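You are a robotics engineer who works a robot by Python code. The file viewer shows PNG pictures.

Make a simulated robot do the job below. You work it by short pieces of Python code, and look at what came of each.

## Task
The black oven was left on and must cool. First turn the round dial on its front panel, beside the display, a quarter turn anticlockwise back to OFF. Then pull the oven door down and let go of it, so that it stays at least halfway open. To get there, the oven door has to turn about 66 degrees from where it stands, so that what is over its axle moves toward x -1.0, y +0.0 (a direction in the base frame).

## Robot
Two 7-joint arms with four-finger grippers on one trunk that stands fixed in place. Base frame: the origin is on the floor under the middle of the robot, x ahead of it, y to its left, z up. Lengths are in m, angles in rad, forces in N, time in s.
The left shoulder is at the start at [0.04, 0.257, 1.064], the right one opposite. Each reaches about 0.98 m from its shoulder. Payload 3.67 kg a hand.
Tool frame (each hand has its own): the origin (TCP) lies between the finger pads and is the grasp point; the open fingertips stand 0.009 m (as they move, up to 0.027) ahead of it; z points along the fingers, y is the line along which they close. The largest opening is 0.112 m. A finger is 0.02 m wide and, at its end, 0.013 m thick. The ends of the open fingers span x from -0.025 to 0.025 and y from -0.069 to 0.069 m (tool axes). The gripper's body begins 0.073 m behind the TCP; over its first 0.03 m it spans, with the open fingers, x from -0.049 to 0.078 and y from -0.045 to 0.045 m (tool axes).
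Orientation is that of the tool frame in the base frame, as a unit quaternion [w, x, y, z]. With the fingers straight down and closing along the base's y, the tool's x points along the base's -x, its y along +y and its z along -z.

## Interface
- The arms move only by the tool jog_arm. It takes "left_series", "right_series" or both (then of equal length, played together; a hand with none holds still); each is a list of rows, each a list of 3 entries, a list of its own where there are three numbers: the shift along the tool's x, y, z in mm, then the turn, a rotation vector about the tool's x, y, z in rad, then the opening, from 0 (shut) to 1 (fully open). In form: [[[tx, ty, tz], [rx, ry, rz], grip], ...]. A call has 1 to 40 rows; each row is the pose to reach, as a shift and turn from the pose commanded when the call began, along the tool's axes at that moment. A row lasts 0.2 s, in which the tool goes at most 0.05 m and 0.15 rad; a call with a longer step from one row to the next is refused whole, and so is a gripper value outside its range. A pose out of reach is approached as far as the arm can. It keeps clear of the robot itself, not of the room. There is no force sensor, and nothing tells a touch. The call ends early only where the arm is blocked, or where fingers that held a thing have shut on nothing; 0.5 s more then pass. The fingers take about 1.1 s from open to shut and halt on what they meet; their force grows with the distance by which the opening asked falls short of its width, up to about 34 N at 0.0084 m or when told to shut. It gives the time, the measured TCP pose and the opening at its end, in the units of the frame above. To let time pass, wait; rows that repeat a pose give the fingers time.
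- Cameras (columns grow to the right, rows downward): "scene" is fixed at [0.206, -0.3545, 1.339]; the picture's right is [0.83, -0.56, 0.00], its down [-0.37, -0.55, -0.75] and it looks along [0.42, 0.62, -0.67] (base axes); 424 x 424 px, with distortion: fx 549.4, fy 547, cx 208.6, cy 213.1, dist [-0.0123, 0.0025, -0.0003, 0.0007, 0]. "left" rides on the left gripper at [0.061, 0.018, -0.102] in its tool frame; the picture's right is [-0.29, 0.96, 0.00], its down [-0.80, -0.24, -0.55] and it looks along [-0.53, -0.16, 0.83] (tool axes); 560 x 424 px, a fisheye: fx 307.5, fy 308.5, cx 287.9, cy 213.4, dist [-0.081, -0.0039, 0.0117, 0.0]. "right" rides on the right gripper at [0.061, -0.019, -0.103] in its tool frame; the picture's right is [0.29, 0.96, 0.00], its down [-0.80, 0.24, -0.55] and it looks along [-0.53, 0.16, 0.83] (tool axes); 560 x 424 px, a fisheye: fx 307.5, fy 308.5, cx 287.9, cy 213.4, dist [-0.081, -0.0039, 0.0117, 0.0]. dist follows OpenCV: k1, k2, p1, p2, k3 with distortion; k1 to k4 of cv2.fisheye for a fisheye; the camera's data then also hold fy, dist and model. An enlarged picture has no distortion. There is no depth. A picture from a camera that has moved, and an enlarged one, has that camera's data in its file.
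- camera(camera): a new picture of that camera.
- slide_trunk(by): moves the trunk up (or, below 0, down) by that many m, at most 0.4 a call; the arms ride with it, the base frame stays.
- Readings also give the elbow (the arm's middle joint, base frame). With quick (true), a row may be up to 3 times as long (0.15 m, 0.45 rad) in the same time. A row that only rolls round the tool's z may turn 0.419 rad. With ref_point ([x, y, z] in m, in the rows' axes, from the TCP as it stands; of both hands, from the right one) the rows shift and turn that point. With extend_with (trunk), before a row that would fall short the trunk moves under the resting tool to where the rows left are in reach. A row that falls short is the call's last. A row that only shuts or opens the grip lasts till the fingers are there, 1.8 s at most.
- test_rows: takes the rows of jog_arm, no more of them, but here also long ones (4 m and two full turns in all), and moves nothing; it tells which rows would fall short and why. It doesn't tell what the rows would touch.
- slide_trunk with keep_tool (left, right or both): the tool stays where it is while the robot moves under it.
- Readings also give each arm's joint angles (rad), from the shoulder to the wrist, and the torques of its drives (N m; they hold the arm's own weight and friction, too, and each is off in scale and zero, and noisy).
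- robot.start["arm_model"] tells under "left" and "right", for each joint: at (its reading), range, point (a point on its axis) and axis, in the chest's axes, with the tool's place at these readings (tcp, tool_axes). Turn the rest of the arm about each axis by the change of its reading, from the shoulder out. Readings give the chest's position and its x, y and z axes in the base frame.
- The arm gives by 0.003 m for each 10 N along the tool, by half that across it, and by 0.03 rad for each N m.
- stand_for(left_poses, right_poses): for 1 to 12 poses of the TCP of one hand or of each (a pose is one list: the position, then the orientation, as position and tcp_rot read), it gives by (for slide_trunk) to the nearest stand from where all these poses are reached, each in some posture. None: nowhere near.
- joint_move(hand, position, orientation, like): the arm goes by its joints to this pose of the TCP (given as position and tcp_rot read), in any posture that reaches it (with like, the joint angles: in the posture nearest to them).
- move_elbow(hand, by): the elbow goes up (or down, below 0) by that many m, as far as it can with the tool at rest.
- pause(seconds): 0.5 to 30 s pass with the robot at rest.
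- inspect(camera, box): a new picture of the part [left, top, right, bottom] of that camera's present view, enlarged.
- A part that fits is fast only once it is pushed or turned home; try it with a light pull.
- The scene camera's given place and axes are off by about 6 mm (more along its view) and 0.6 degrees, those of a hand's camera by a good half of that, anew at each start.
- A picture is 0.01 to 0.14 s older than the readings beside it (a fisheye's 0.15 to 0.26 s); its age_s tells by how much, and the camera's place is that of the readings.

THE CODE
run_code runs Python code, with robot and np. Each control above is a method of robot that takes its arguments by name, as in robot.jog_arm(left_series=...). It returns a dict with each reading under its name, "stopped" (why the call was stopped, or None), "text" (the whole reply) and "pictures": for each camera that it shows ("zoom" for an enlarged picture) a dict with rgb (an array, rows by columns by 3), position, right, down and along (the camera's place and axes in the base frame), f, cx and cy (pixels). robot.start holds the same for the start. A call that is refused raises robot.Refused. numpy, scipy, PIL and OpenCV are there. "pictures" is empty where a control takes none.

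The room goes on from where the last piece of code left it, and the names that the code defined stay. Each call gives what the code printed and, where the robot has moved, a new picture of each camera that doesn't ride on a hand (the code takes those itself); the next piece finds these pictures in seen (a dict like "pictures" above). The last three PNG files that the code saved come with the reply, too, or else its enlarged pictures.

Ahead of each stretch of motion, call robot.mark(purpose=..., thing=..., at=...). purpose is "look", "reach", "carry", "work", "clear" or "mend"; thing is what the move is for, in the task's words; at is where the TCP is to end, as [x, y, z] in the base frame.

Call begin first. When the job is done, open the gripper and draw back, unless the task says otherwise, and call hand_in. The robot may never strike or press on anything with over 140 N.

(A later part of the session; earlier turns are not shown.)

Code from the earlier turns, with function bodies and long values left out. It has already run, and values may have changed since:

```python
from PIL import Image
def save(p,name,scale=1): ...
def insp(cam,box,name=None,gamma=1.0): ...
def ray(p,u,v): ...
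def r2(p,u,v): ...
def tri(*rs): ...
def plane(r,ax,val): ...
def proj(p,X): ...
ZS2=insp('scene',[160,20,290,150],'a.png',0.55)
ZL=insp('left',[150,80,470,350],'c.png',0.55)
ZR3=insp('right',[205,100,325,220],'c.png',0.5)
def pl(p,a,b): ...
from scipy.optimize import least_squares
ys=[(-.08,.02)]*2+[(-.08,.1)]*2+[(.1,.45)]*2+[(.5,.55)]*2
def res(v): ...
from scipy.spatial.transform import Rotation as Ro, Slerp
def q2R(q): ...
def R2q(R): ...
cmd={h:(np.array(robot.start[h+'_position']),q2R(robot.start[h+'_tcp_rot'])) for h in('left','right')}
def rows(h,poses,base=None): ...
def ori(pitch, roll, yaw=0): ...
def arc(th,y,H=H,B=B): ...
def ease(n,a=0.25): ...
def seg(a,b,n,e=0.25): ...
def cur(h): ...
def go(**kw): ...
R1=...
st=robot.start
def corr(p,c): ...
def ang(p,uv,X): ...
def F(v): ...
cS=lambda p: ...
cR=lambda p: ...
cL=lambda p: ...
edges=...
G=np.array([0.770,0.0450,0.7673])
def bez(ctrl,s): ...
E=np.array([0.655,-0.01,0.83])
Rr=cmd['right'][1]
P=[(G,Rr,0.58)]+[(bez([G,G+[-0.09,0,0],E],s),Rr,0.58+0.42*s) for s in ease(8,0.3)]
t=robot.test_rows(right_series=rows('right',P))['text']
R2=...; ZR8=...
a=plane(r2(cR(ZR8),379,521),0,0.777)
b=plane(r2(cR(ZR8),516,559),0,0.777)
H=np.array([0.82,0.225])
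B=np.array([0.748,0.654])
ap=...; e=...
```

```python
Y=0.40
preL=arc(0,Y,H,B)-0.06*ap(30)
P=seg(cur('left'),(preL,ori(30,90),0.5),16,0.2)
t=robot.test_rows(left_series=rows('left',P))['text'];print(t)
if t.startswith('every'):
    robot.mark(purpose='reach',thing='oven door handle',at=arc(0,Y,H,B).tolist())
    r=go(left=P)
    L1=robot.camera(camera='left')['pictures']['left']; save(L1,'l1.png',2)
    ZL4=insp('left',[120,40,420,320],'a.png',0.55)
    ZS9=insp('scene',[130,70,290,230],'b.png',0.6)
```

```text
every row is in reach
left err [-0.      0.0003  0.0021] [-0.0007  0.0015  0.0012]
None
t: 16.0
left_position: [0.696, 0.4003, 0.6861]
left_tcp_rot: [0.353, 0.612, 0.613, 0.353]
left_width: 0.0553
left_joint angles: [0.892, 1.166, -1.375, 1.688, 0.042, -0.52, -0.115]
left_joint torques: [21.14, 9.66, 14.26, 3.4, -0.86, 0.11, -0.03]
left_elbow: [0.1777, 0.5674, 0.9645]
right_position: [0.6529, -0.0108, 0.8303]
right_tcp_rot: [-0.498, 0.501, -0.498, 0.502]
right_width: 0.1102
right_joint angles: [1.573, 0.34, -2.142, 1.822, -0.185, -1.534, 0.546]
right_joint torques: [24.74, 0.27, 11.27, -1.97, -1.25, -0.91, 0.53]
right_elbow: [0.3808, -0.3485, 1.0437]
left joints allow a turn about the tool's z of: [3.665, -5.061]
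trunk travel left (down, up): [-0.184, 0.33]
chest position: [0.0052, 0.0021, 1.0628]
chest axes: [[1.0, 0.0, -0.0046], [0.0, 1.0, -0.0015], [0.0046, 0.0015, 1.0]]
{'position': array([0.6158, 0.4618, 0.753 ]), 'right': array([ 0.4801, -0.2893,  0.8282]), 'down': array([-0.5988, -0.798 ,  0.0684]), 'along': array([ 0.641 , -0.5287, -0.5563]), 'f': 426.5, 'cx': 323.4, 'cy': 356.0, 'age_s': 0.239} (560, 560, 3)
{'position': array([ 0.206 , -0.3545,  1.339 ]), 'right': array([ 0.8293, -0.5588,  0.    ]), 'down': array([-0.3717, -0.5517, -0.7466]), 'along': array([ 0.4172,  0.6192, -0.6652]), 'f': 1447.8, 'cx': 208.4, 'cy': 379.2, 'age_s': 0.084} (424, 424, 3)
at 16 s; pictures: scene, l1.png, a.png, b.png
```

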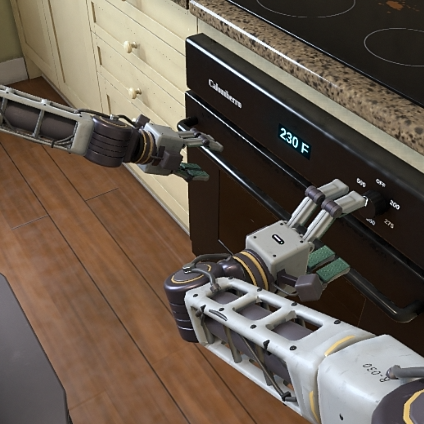

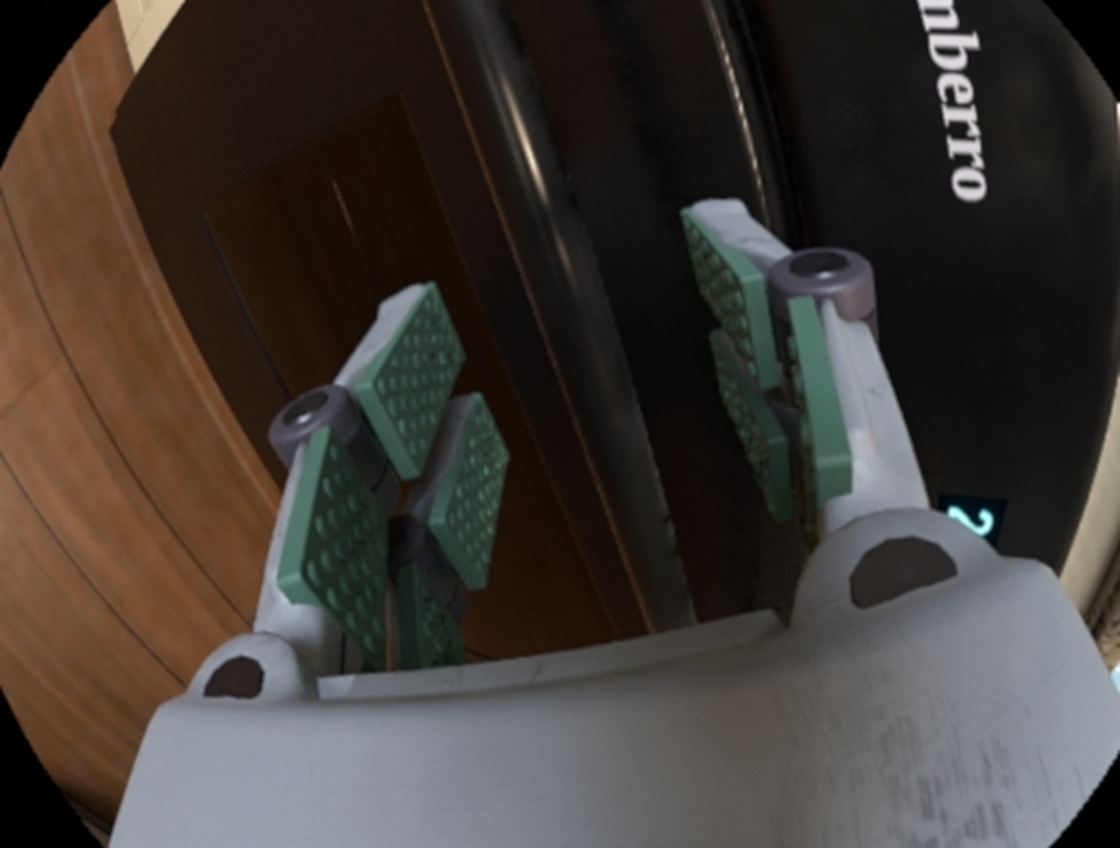

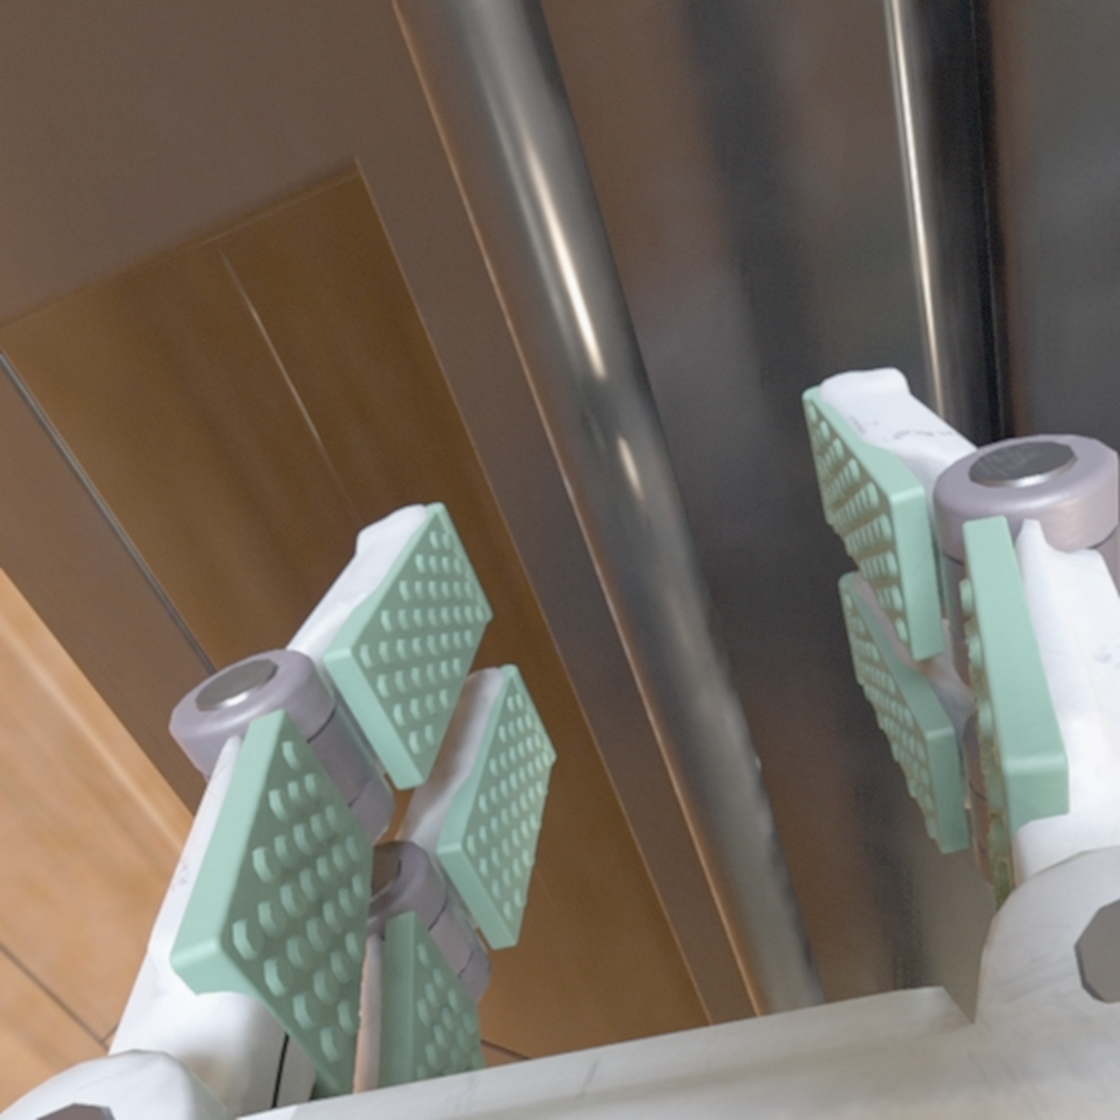

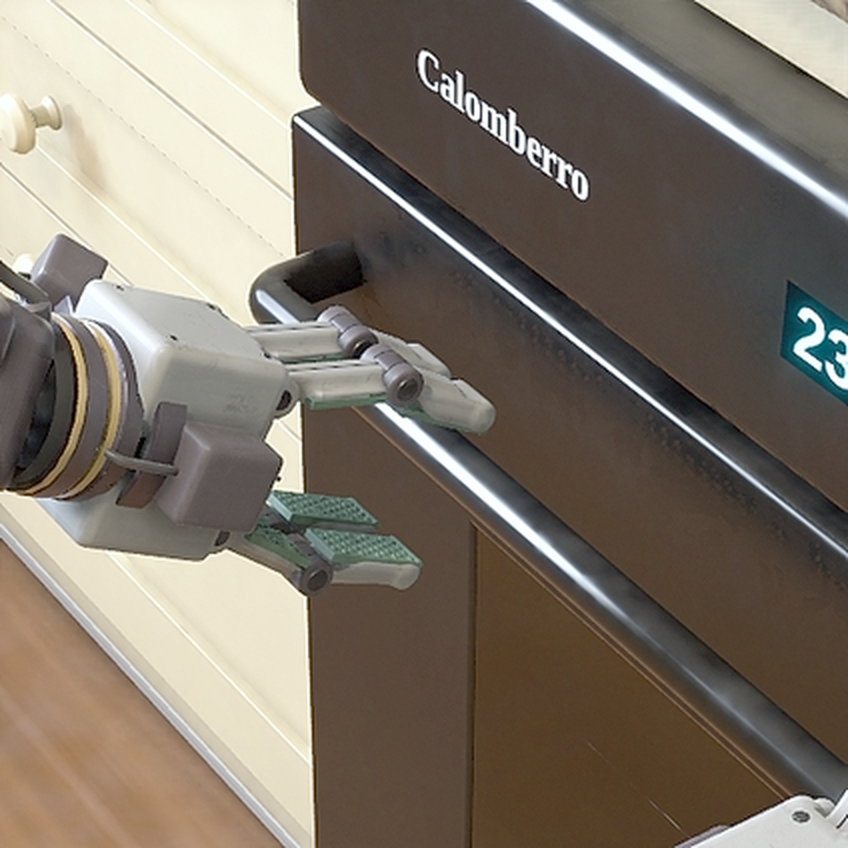

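```python
edges=edges[:8]+[(pl(cL(ZL4),(391,0),(755,1015)),1),(pl(cL(ZL4),(540,0),(824,1002)),-1),(pl(cR(R2),(1040,275),(962,428)),1),(pl(cR(R2),(1012,255),(940,405)),-1)]
ys=ys[:8]+[(.3,.48)]*2+[(-.06,.02)]*2
s3=least_squares(res,[.74,.66,.01,0,0]);print(s3.x,np.array(s3.fun))
s3=least_squares(lambda v:res(list(v)+[0,0]),[.74,.66,.01]);print(s3.x,np.array(s3.fun))
print(tri(r2(cL(ZL4),357,160),r2(cS(ZS9),470,522)))
print(tri(r2(cL(L1),969,185),r2(cL(ZL),732,690),r2(cS(ZS2),519,554)))
print('panel top back',plane(r2(cS(ZS2),277,83),1,0.621),'panel top front',plane(r2(cS(ZS2),170,120),1,0.621),'door top',plane(r2(cS(ZS2),166,468),1,0.621))
```

```text
[ 0.7546  0.6451  0.01    0.0143 -0.0179] [-0.0001  0.0012 -0.0014 -0.0004  0.0011 -0.0008  0.0006  0.0001  0.002
  0.0013  0.      0.0015 -0.0015 -0.001  -0.0011 -0.0015  0.0029  0.0013
  0.001  -0.0013 -0.0035 -0.0029  0.0006  0.0019]
[0.7535 0.646  0.01  ] [ 0.0012  0.0019 -0.0004  0.0001  0.001  -0.001   0.0004 -0.0002  0.002
  0.0003 -0.      0.0007 -0.0018 -0.0013 -0.0014 -0.0018  0.0032  0.0023
  0.0015  0.0005 -0.0042 -0.0034 -0.0005  0.0011]
(array([0.8006, 0.4781, 0.5612]), [np.float64(0.00048247229268934006), np.float64(0.00048247229268937313)])
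(array([0.8019, 0.4108, 0.7645]), [np.float64(0.00029173534652926), np.float64(2.744022615045627e-05), np.float64(0.00029651653232749505)])
panel top back [0.8518 0.621  0.8268] panel top front [0.8086 0.621  0.8245] door top [0.8029 0.621  0.6953]
at 16 s; pictures: none, as the robot has not moved
```

```python
ZR9=insp('right',[430,90,540,230],'a.png',0.5)
a=(255*(np.asarray(R1['rgb'])/255.)**0.45).astype(np.uint8)[0:130,400:560]
Image.fromarray(a).resize((960,780),Image.LANCZOS).save('b.png')
ZL5=insp('left',[190,0,330,140],'c.png',0.5)
for ((o,n),s),yy in zip(edges,ys):
    y=np.mean(yy); print(s,o,n,'z at x=.748:',o[2]-((0.748-o[0])*n[0]+(y-o[1])*n[1]-s*0.01)/n[2])
```

```text
{'position': array([ 0.551 , -0.0714,  0.849 ]), 'right': array([ 0.0013, -0.2954, -0.9554]), 'down': array([-0.5558,  0.794 , -0.2463]), 'along': array([ 0.8313,  0.5314, -0.1632]), 'f': 669.2, 'cx': -341.0, 'cy': 473.5, 'age_s': 0.214} (560, 560, 3)
{'position': array([0.6158, 0.4618, 0.753 ]), 'right': array([ 0.4801, -0.2893,  0.8282]), 'down': array([-0.5988, -0.798 ,  0.0684]), 'along': array([ 0.641 , -0.5287, -0.5563]), 'f': 806.1, 'cx': 382.9, 'cy': 756.9, 'age_s': 0.239} (560, 560, 3)
1 [ 0.5541 -0.0897  1.0634] [0.9124 0.0076 0.4093] z at x=.748: 0.6545282134519681
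-1 [ 0.5541 -0.0897  1.0634] [0.8923 0.0052 0.4514] z at x=.748: 0.6573057946568652
1 [ 0.2087 -0.3553  1.3389] [ 0.7958 -0.0113  0.6054] z at x=.748: 0.6532793440107766
-1 [ 0.2087 -0.3553  1.3389] [ 0.7799 -0.0032  0.6259] z at x=.748: 0.6528455806869885
1 [0.481  0.3636 1.0795] [ 0.8575 -0.005   0.5145] z at x=.748: 0.6530069665136984
-1 [0.481  0.3636 1.0795] [0.8365 0.0022 0.5479] z at x=.748: 0.6539054977239214
1 [ 0.2087 -0.3553  1.3389] [0.7853 0.0108 0.6191] z at x=.748: 0.6555103124708793
-1 [ 0.2087 -0.3553  1.3389] [ 0.7836 -0.0092  0.6212] z at x=.748: 0.655643731771929
1 [0.616  0.4597 0.7489] [ 0.655  -0.005   0.7556] z at x=.748: 0.647217015448882
-1 [0.616  0.4597 0.7489] [ 0.5541 -0.0057  0.8324] z at x=.748: 0.6485357580210553
1 [ 0.5511 -0.0684  0.8525] [0.7277 0.0098 0.6858] z at x=.748: 0.6574252272191581
-1 [ 0.5511 -0.0684  0.8525] [0.6875 0.02   0.7259] z at x=.748: 0.6508870770683205
at 16 s; pictures: a.png, b.png, c.png
```

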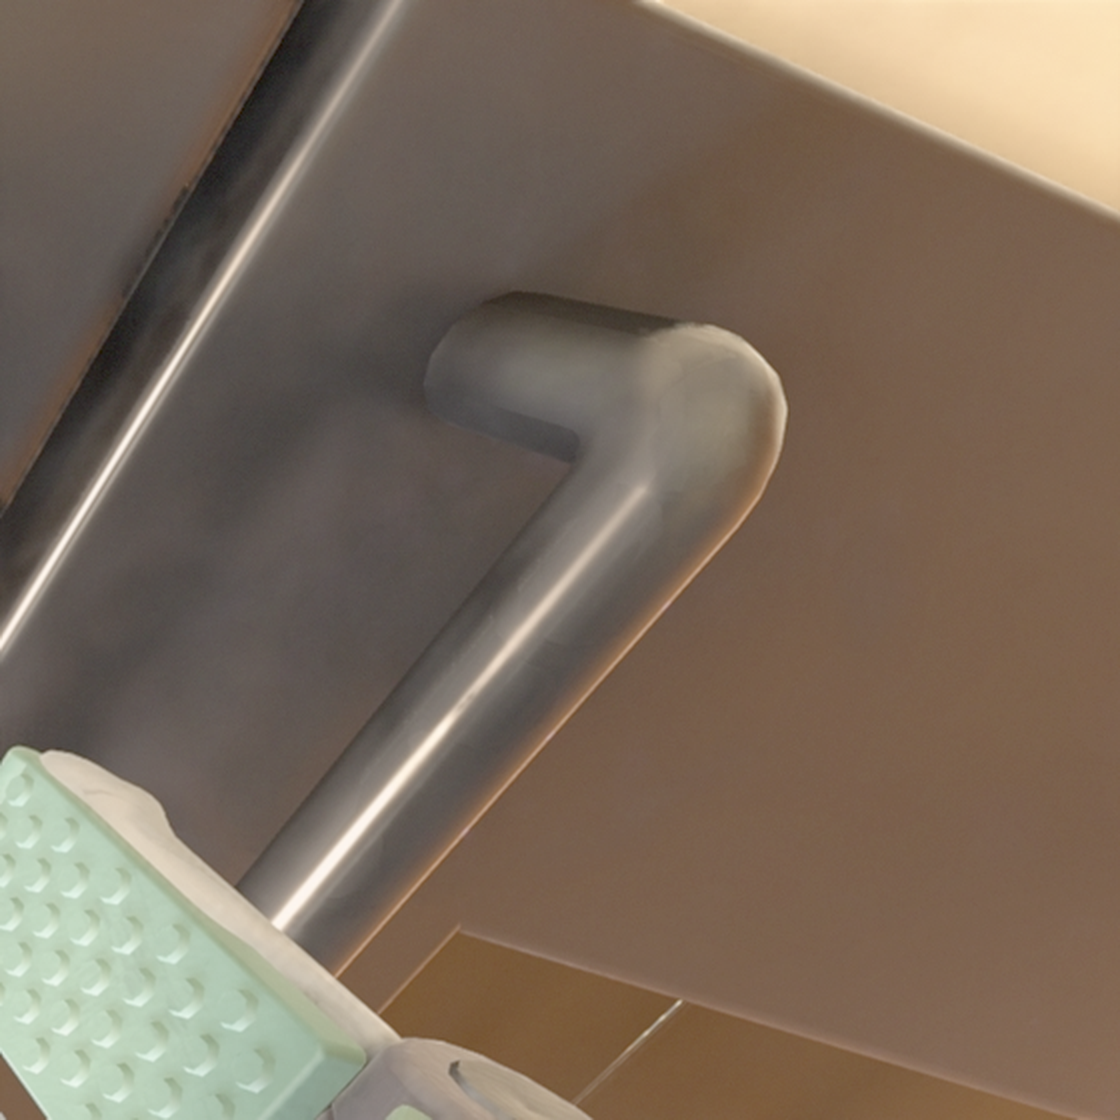

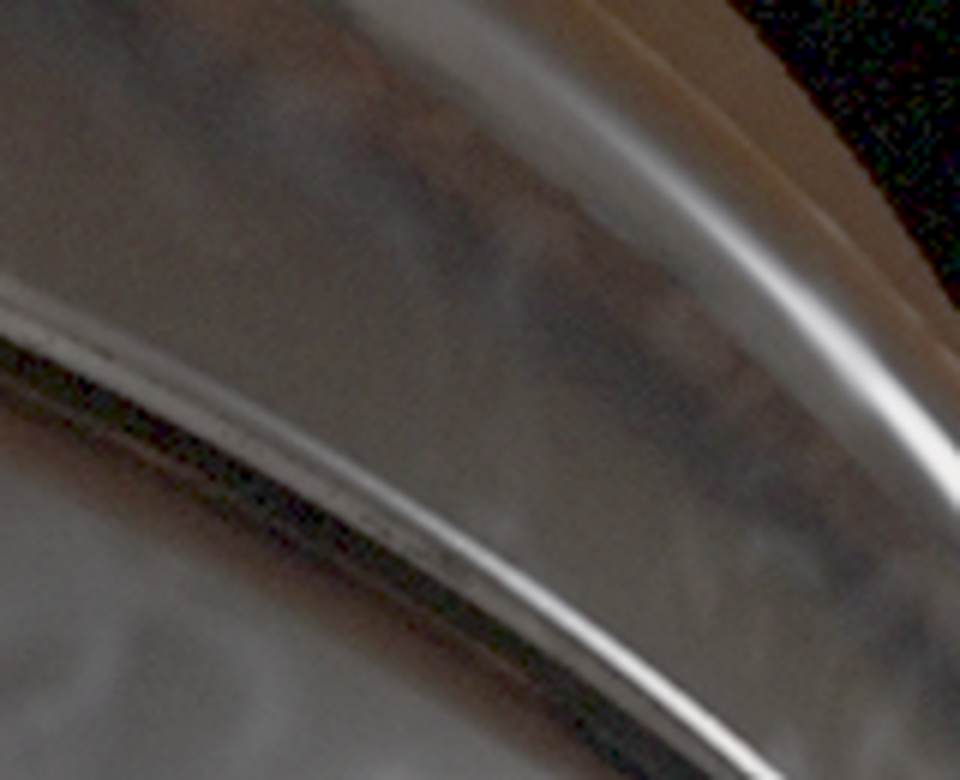

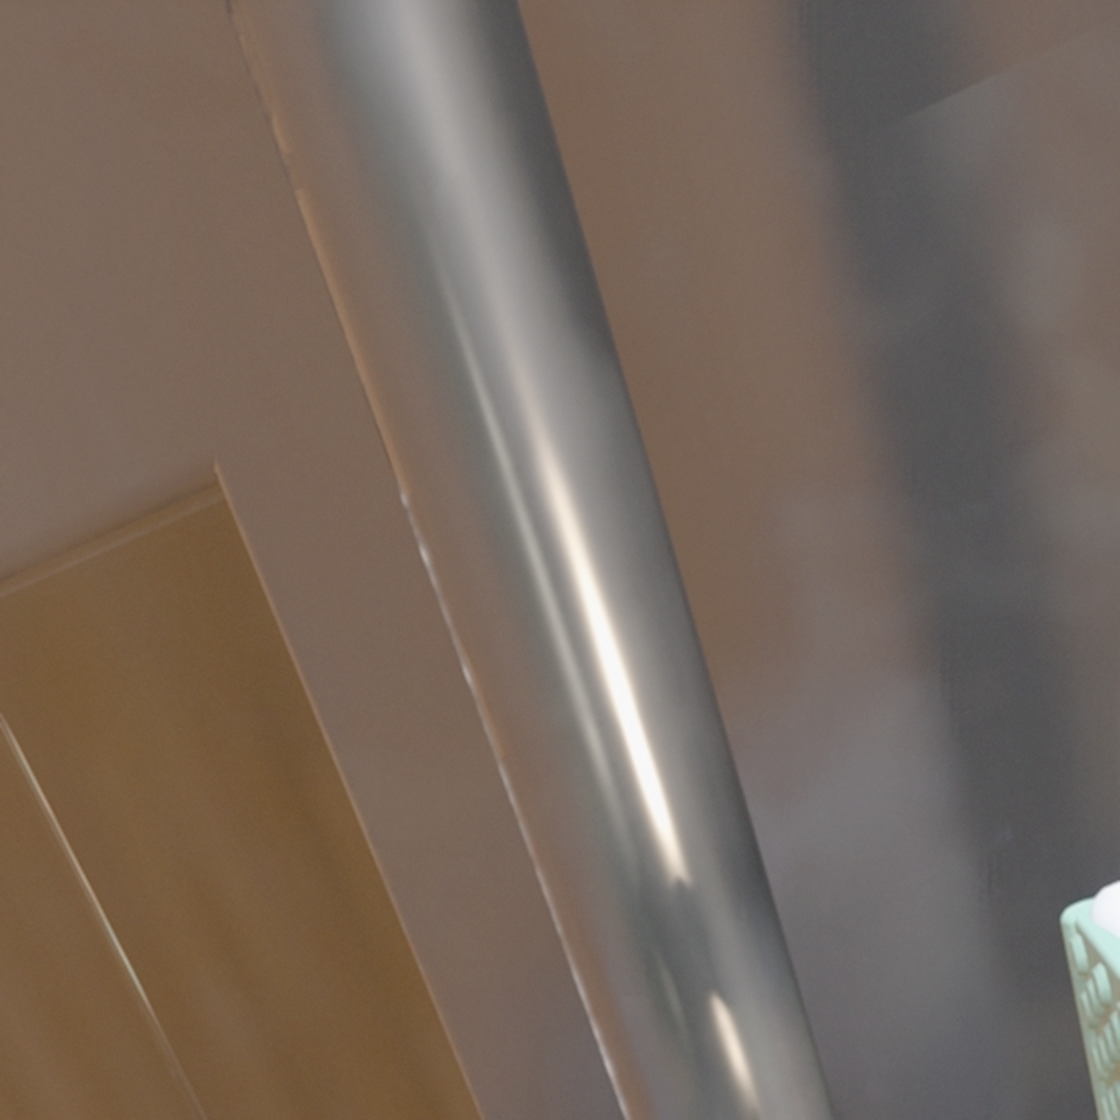

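```python
c6=lambda u,v:(800+u/3,v/3)
edges=edges[:10]+[(pl(cR(ZR9),(745,522),(337,977)),1),(pl(cR(ZR9),(572,465),(237,887)),-1),(pl(cR(R1),c6(590,0),c6(958,362)),1),(pl(cR(R1),c6(335,0),c6(880,470)),-1)]
ys=ys[:12]+[(.1,.18)]*2
s3=least_squares(res,[.74,.66,.01,0,0]);print(s3.x,np.array(s3.fun))
s3=least_squares(lambda v:res(list(v)+[0.003,0]),[.74,.66,.01]);print(s3.x,np.array(s3.fun))
print('foot',plane(r2(cR(ZR9),480,357),0,0.80),plane(r2(cR(ZR3),420,862),0,0.80),plane(r2(cS(ZS2),232,652),0,0.8025))
```

```text
[ 0.7558  0.6433  0.0104  0.0119 -0.0132] [-0.0001  0.0012 -0.0007  0.0003  0.0003 -0.0015  0.0005  0.0001  0.0016
  0.0011  0.0004  0.0021 -0.0018 -0.0012 -0.0006 -0.001   0.0021  0.0008
  0.0007 -0.0011 -0.0007 -0.0009 -0.0016 -0.0012 -0.0003 -0.0004  0.0018
  0.0004]
[0.7549 0.6444 0.0104] [ 0.0004  0.0015 -0.0004  0.0004 -0.0001 -0.0017  0.     -0.0001  0.0015
  0.0007  0.0002  0.0019 -0.0016 -0.0009 -0.0004 -0.0007  0.0025  0.0019
  0.0014  0.0006 -0.0014 -0.0013 -0.0025 -0.0018 -0.0009 -0.0004  0.0012
  0.0004]
foot [ 0.8    -0.0848  0.6486] [ 0.8    -0.0865  0.6417] [0.8025 0.5783 0.6408]
at 16 s; pictures: none, as the robot has not moved
```

```python
B=np.array([0.755,0.6428])
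GL=arc(0,Y,H,B)-0.002*ap(30)+[0,0,-0.001]
robot.mark(purpose='reach',thing='oven door handle',at=GL.tolist())
P=seg(cur('left'),(GL,ori(30,90),0.40),6,0.3)+[(GL,ori(30,90),0.05)]
r=go(left=P); rg=r
ZL6=insp('left',[150,60,450,340],'a.png',0.55)
ZS10=insp('scene',[160,90,280,210],'b.png',0.6)
```

```text
left err [ 0.0008 -0.0006  0.0004] [-0.0032 -0.0009 -0.0002]
None
t: 18.2
left_position: [0.7541, 0.3994, 0.6432]
left_tcp_rot: [0.355, 0.612, 0.613, 0.353]
left_width: 0.021
left_joint angles: [0.902, 0.974, -1.372, 1.398, 0.037, -0.417, -0.147]
left_joint torques: [25.07, 7.12, 14.98, 2.9, -1.0, 0.06, 0.23]
left_elbow: [0.2174, 0.5295, 0.9306]
right_position: [0.6531, -0.0108, 0.8302]
right_tcp_rot: [-0.498, 0.501, -0.499, 0.502]
right_width: 0.1102
right_joint angles: [1.573, 0.34, -2.142, 1.822, -0.185, -1.536, 0.546]
right_joint torques: [24.66, 0.34, 10.71, -1.38, -1.31, -0.95, 0.53]
right_elbow: [0.3808, -0.3485, 1.0437]
left joints allow a turn about the tool's z of: [3.84, -4.887]
trunk travel left (down, up): [-0.184, 0.33]
chest position: [0.0056, 0.0021, 1.0628]
chest axes: [[1.0, 0.0, -0.005], [0.0, 1.0, -0.0015], [0.005, 0.0015, 1.0]]
{'position': array([0.6743, 0.4609, 0.7114]), 'right': array([ 0.4797, -0.287 ,  0.8291]), 'down': array([-0.5993, -0.7973,  0.0708]), 'along': array([ 0.6408, -0.5309, -0.5545]), 'f': 447.7, 'cx': 250.6, 'cy': 311.0, 'age_s': 0.239} (560, 560, 3)
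{'position': array([ 0.206 , -0.3545,  1.339 ]), 'right': array([ 0.8293, -0.5588,  0.    ]), 'down': array([-0.3717, -0.5517, -0.7466]), 'along': array([ 0.4172,  0.6192, -0.6652]), 'f': 1931.4, 'cx': 172.0, 'cy': 434.8, 'age_s': 0.084} (424, 424, 3)
at 18 s; pictures: scene, a.png, b.png
```

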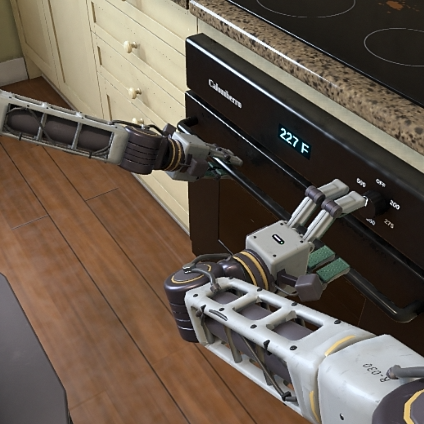

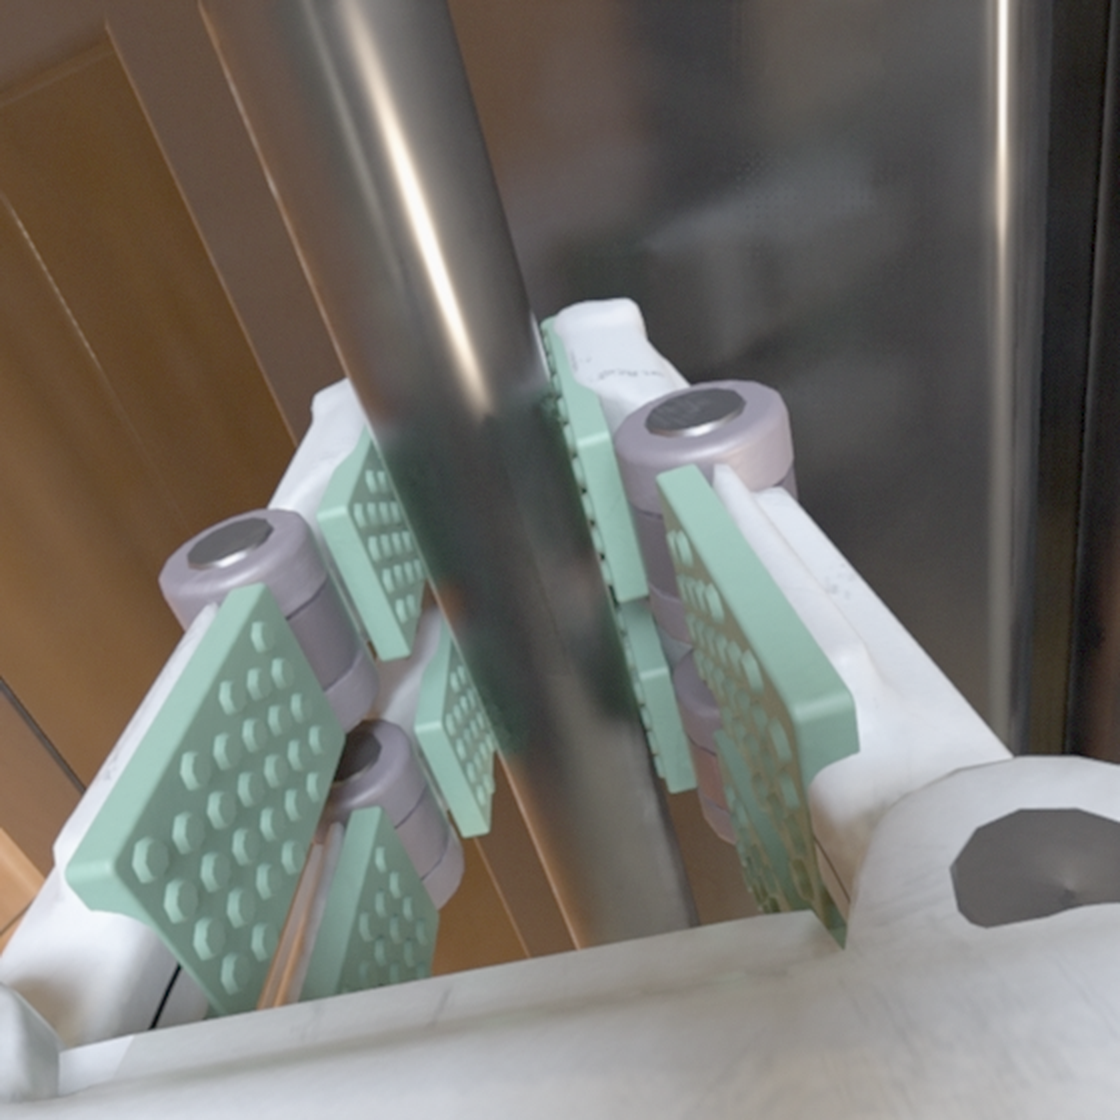

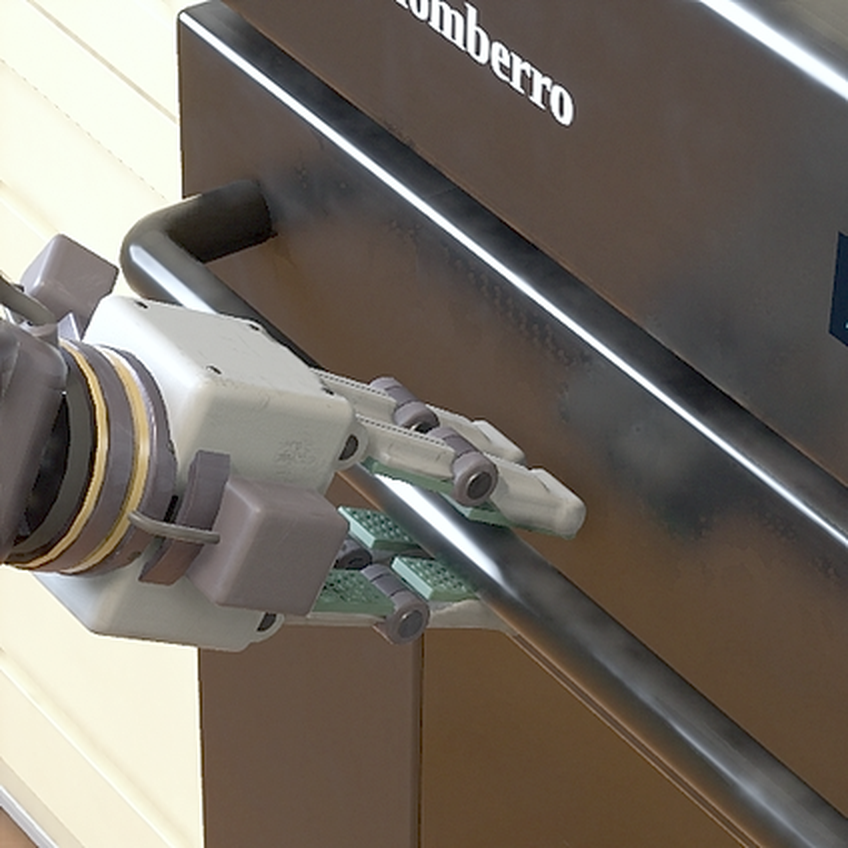

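```python
ZC0=insp('scene',[160,205,232,277],'a.png',0.5)
H=np.array([0.822,0.222]); BG=GL[[0,2]]
pit=lambda t:30-16*t/66
P=[(arc(18*s,Y,H,BG),ori(pit(18*s),90),0.05) for s in ease(10,0.3)]
robot.mark(purpose='work',thing='oven door',at=arc(66,Y,H,BG).tolist())
r=go(left=P); r18=r
ZC1=insp('scene',[160,205,232,277],'b.png',0.5)
ZL7=insp('left',[150,60,450,340],'c.png',0.55)
```

```text
{'position': array([ 0.206 , -0.3545,  1.339 ]), 'right': array([ 0.8293, -0.5588,  0.    ]), 'down': array([-0.3717, -0.5517, -0.7466]), 'along': array([ 0.4172,  0.6192, -0.6652]), 'f': 3218.9, 'cx': 285.9, 'cy': 47.5, 'age_s': 0.084} (424, 424, 3)
left err [0.0087 0.0007 0.0078] [ 0.0021 -0.0193  0.0047]
None
t: 20.5
left_position: [0.6353, 0.4007, 0.6088]
left_tcp_rot: [0.381, 0.594, 0.596, 0.384]
left_width: 0.021
left_joint angles: [0.506, 1.145, -1.175, 1.688, -0.559, -0.541, 0.325]
left_joint torques: [4.01, 13.83, 0.7, 4.51, 1.11, 0.37, 0.12]
left_elbow: [0.1352, 0.5639, 0.9206]
right_position: [0.6529, -0.0111, 0.8305]
right_tcp_rot: [-0.498, 0.501, -0.499, 0.502]
right_width: 0.1102
right_joint angles: [1.571, 0.34, -2.142, 1.822, -0.187, -1.536, 0.545]
right_joint torques: [24.19, -0.12, 10.6, -1.51, -1.32, -0.83, 0.47]
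right_elbow: [0.3795, -0.3478, 1.0468]
left joints allow a turn about the tool's z of: [3.84, -5.236]
trunk travel left (down, up): [-0.184, 0.33]
chest position: [0.0054, 0.0016, 1.0623]
chest axes: [[1.0, 0.0, -0.005], [0.0, 1.0, -0.0011], [0.005, 0.0011, 1.0]]
{'position': array([ 0.206 , -0.3545,  1.339 ]), 'right': array([ 0.8293, -0.5588,  0.    ]), 'down': array([-0.3717, -0.5517, -0.7466]), 'along': array([ 0.4172,  0.6192, -0.6652]), 'f': 3218.9, 'cx': 285.9, 'cy': 47.5, 'age_s': 0.11} (424, 424, 3)
{'position': array([0.5488, 0.4603, 0.6684]), 'right': array([ 0.3991, -0.2871,  0.8708]), 'down': array([-0.5986, -0.801 ,  0.0104]), 'along': array([ 0.6945, -0.5254, -0.4915]), 'f': 447.7, 'cx': 250.6, 'cy': 311.0, 'age_s': 0.232} (560, 560, 3)
at 21 s; pictures: scene, a.png, b.png, c.png
```

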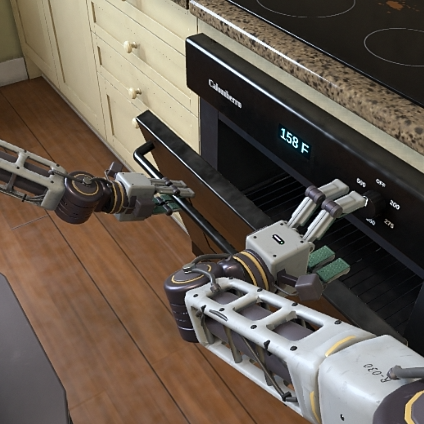

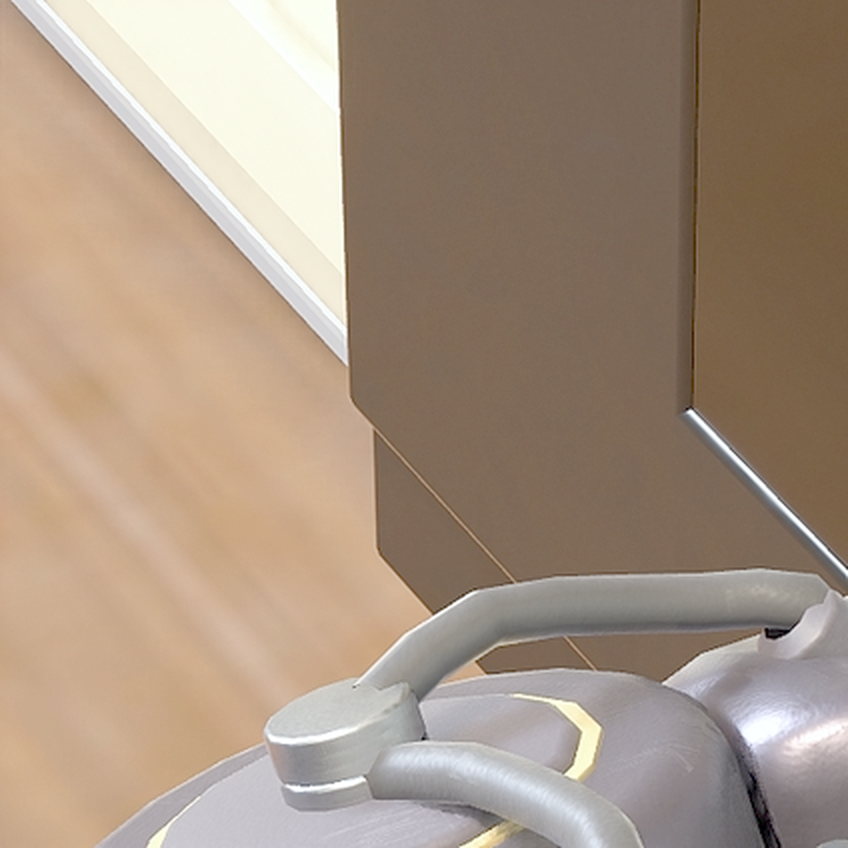

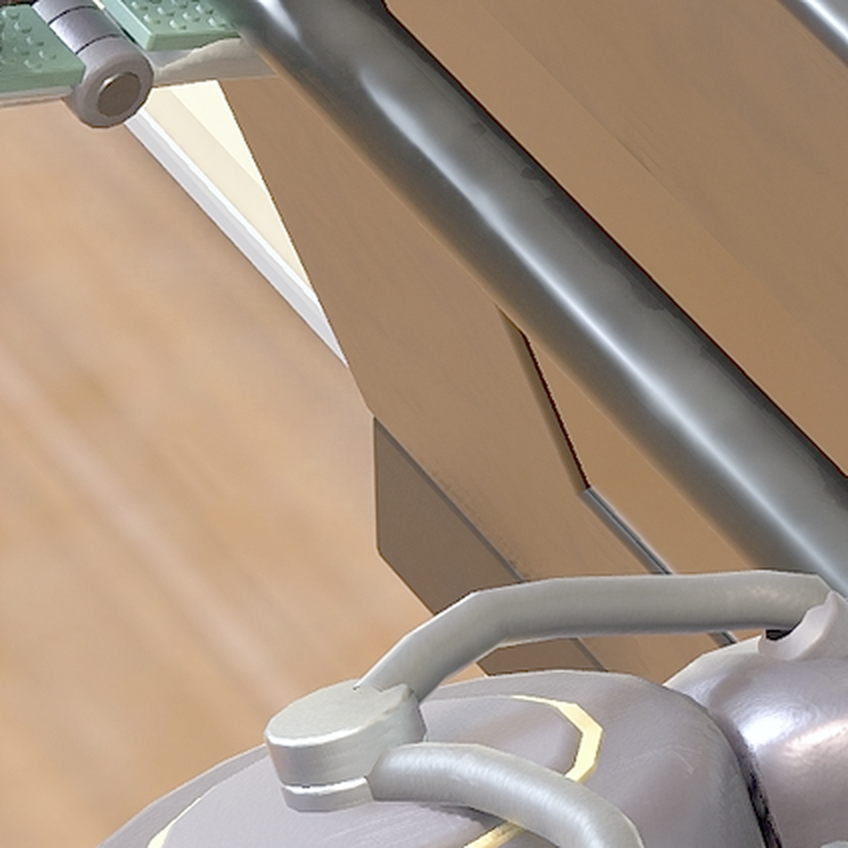

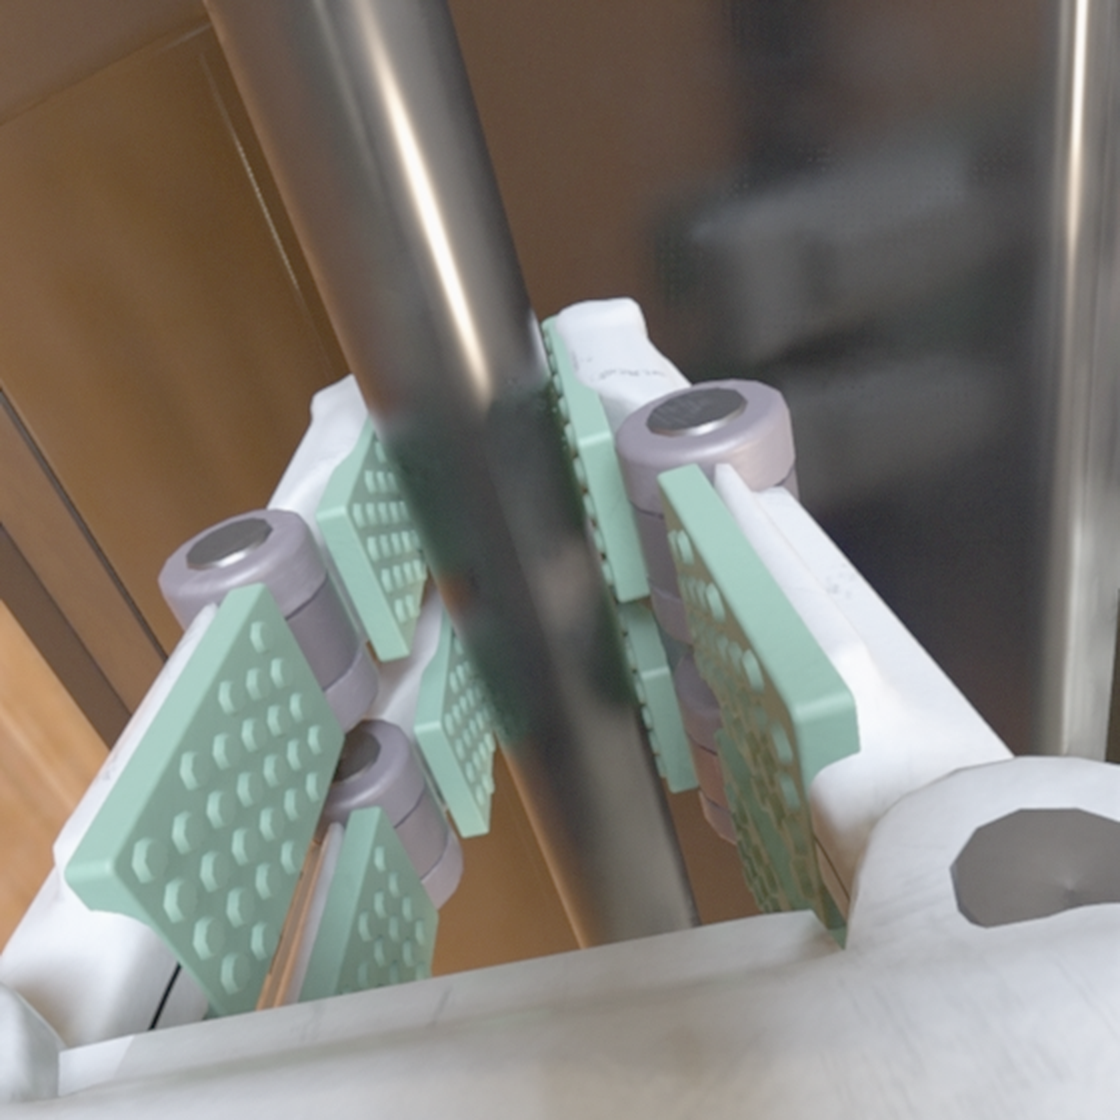

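```python
def FK(h,r):
    m=robot.start['arm_model'][h]; dq=np.array(r[h+'_joint angles'])-m['at']
    Rm=Ro.identity(); t=np.zeros(3); ps=[];ax=[]
    for p,a,d in zip(np.array(m['point']),np.array(m['axis']),dq):
        pw=Rm.apply(p)+t; aw=Rm.apply(a); ps.append(pw);ax.append(aw)
        Rj=Ro.from_rotvec(aw*d); Rm=Rj*Rm; t=Rj.apply(t-pw)+pw
    tcp=Rm.apply(m['tcp'])+t
    return np.array(ps),np.array(ax),tcp
def Jac(h,r):
    ps,ax,tcp=FK(h,r); return np.c_[np.cross(ax,tcp-ps),ax]
def greg(h,r):
    ps,ax,tcp=FK(h,r); g=np.array([0,0,9.81]); cols=[]
    for pt,n in ((ps[3],3),(ps[5],5),((ps[5]+tcp)/2,7)):
        c=np.cross(ax,pt-ps)@g; c[n:]=0; cols.append(c)
    return np.array(cols).T
A=np.vstack([greg('left',st),greg('right',st),greg('left',rg),greg('right',rg)]);b=np.r_[st['left_joint torques'],st['right_joint torques'],rg['left_joint torques'],rg['right_joint torques']]
mm=np.linalg.lstsq(A,b,rcond=None)[0];print(mm,A@mm-b)
def force(r):
    tau=np.array(r['left_joint torques'])-greg('left',r)@mm
    J=Jac('left',r)[:,:3]; f=np.linalg.lstsq(J,tau,rcond=None)[0]; return f,tau-J@f
print('FK',FK('left',r18)[2]+r18['chest position'],'force by hand',force(rg),force(r18))
ZC2=insp('scene',[120,90,200,170],'a.png',0.5)
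w0=plane(r2(cS(ZC0),688,409),1,0.4755);w1=plane(r2(cS(ZC1),589,488),1,0.4755);print(w0,w1)
c0=plane(r2(cS(ZC0),353,404),1,0.621);c1=plane(r2(cS(ZC1),368,409),1,0.621);print(c0,c1)
```

```text
[3.4279 0.573  2.4416] [-1.6053  0.5655 -0.1105 -0.8132 -0.0065  0.1434  0.12   -0.1785 -0.6793
  2.018   1.6414 -0.1984  0.0894 -0.58   -1.3323  1.162  -1.2626  0.2866
  0.0734  0.2703 -0.2298  0.9385 -0.3409  1.747   1.0373 -0.9484 -0.4373
 -0.5291]
FK [0.6343 0.4    0.6173] force by hand (array([ 5.6436, -0.4228, -1.1445]), array([-0.1661, -0.0831,  0.2569,  0.0676,  0.0789, -0.4206,  0.2298])) (array([-20.1586,   0.7744,  -8.2409]), array([ 0.7028,  0.2081, -0.7457,  0.0457,  0.5676,  0.2098,  0.1202]))
{'position': array([ 0.206 , -0.3545,  1.339 ]), 'right': array([ 0.8293, -0.5588,  0.    ]), 'down': array([-0.3717, -0.5517, -0.7466]), 'along': array([ 0.4172,  0.6192, -0.6652]), 'f': 2897.0, 'cx': 468.5, 'cy': 652.4, 'age_s': 0.11} (424, 424, 3)
[0.8025 0.4755 0.328 ] [0.7759 0.4755 0.318 ]
[0.8039 0.621  0.2094] [0.8083 0.621  0.2053]
at 21 s; pictures: a.png
```

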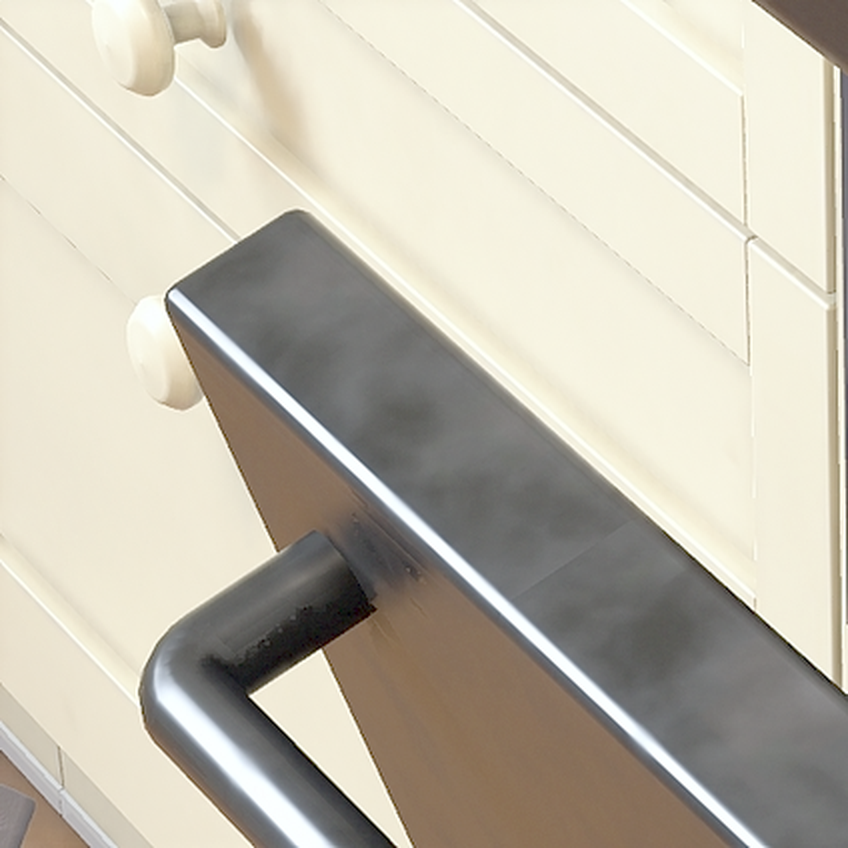

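```python
t0=plane(r2(cS(ZS2),166,469),1,0.621);t1=plane(r2(cS(ZC2),167,293),1,0.621);print(t0,t1,plane(r2(cS(ZC2),303,210),1,0.621))
b0=np.array(rg['left_position']);b1=np.array(r18['left_position'])+0.001*ap(25)
def fit(prs):
    f=lambda v:np.concatenate([(arc(v[2],0,v[:2],a[[0,2]])-b)[[0,2]] for a,b in prs])
    s=least_squares(f,[.82,.22,17]);return s.x,s.fun
print(fit([(w0,w1),(c0,c1),(t0,t1)]));print(fit([(w0,w1),(t0,t1)]));print(fit([(w0,w1),(c0,c1),(t0,t1),(b0,b1)]))
```

```text
[0.8029 0.621  0.6949] [0.67   0.621  0.6711] [0.7041 0.621  0.6801]
(array([ 0.8209,  0.226 , 16.4889]), array([-0.0016,  0.0006,  0.0011,  0.    ,  0.0005, -0.0006]))
(array([ 0.8202,  0.2322, 16.7499]), array([-0.0002,  0.0008,  0.0002, -0.0008]))
(array([ 0.8192,  0.2254, 16.5695]), array([-0.0019,  0.001 ,  0.0008,  0.0005, -0.0004, -0.0003,  0.0015,
       -0.0011]))
at 21 s; pictures: none, as the robot has not moved
```

```python
H2=np.array([0.819,0.227]); BG2=np.array([0.7541,0.6440])
off=cmd['left'][0]-arc(18,Y,H2,BG2); print(off)
TE=67
P=[(arc(18+(TE-18)*s,Y,H2,BG2)+off*max(0,1-s*5),ori(pit(18+(TE-18)*s),90),0.05) for s in ease(20,0.2)]
t=robot.test_rows(left_series=rows('left',P))['text'];print(t)
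if t.startswith('every'):
    robot.mark(purpose='work',thing='oven door',at=P[-1][0].tolist())
    r=go(left=P); r66=r; print(force(r))
    L2=robot.camera(camera='left')['pictures']['left']; save(L2,'l1.png',2)
    ZL8=insp('left',[150,60,450,340],'c.png',0.55)
    S2=robot.camera(camera='scene')['pictures']['scene']; save(S2,'s0.png',2)
```

```text
[-0.0018  0.     -0.0026]
every row is in reach
left err [-0.0035 -0.0004  0.0041] [ 0.0017 -0.0157 -0.0022]
None
t: 24.8
left_position: [0.4063, 0.3996, 0.3343]
left_tcp_rot: [0.441, 0.554, 0.552, 0.441]
left_width: 0.0212
left_joint angles: [0.131, 0.66, -1.381, 0.871, -1.618, -1.082, 1.346]
left_joint torques: [11.15, 7.77, 4.37, 1.93, 0.04, 1.0, -0.15]
left_elbow: [0.0859, 0.4463, 0.7701]
right_position: [0.6526, -0.0113, 0.8309]
right_tcp_rot: [-0.498, 0.501, -0.498, 0.502]
right_width: 0.1102
right_joint angles: [1.569, 0.339, -2.14, 1.815, -0.185, -1.531, 0.545]
right_joint torques: [24.14, 0.12, 10.32, -0.89, -1.33, -0.9, 0.5]
right_elbow: [0.3821, -0.3491, 1.0455]
left joints allow a turn about the tool's z of: [4.363, -1.571]
trunk travel left (down, up): [-0.184, 0.33]
chest position: [0.0023, 0.0008, 1.0633]
chest axes: [[1.0, 0.0, -0.0023], [0.0, 1.0, -0.0005], [0.0023, 0.0005, 1.0]]
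(array([ 12.1994,  -0.5508, -17.3455]), array([ 0.0466,  0.3337, -0.0955,  0.4486,  0.026 ,  0.4041, -0.1498]))
{'position': array([0.3103, 0.4604, 0.3754]), 'right': array([ 0.2118, -0.2883,  0.9338]), 'down': array([-0.5949, -0.7961, -0.1109]), 'along': array([ 0.7754, -0.532 , -0.3401]), 'f': 447.7, 'cx': 250.6, 'cy': 311.0, 'age_s': 0.219} (560, 560, 3)
at 25 s; pictures: scene, l1.png, c.png, s0.png
```

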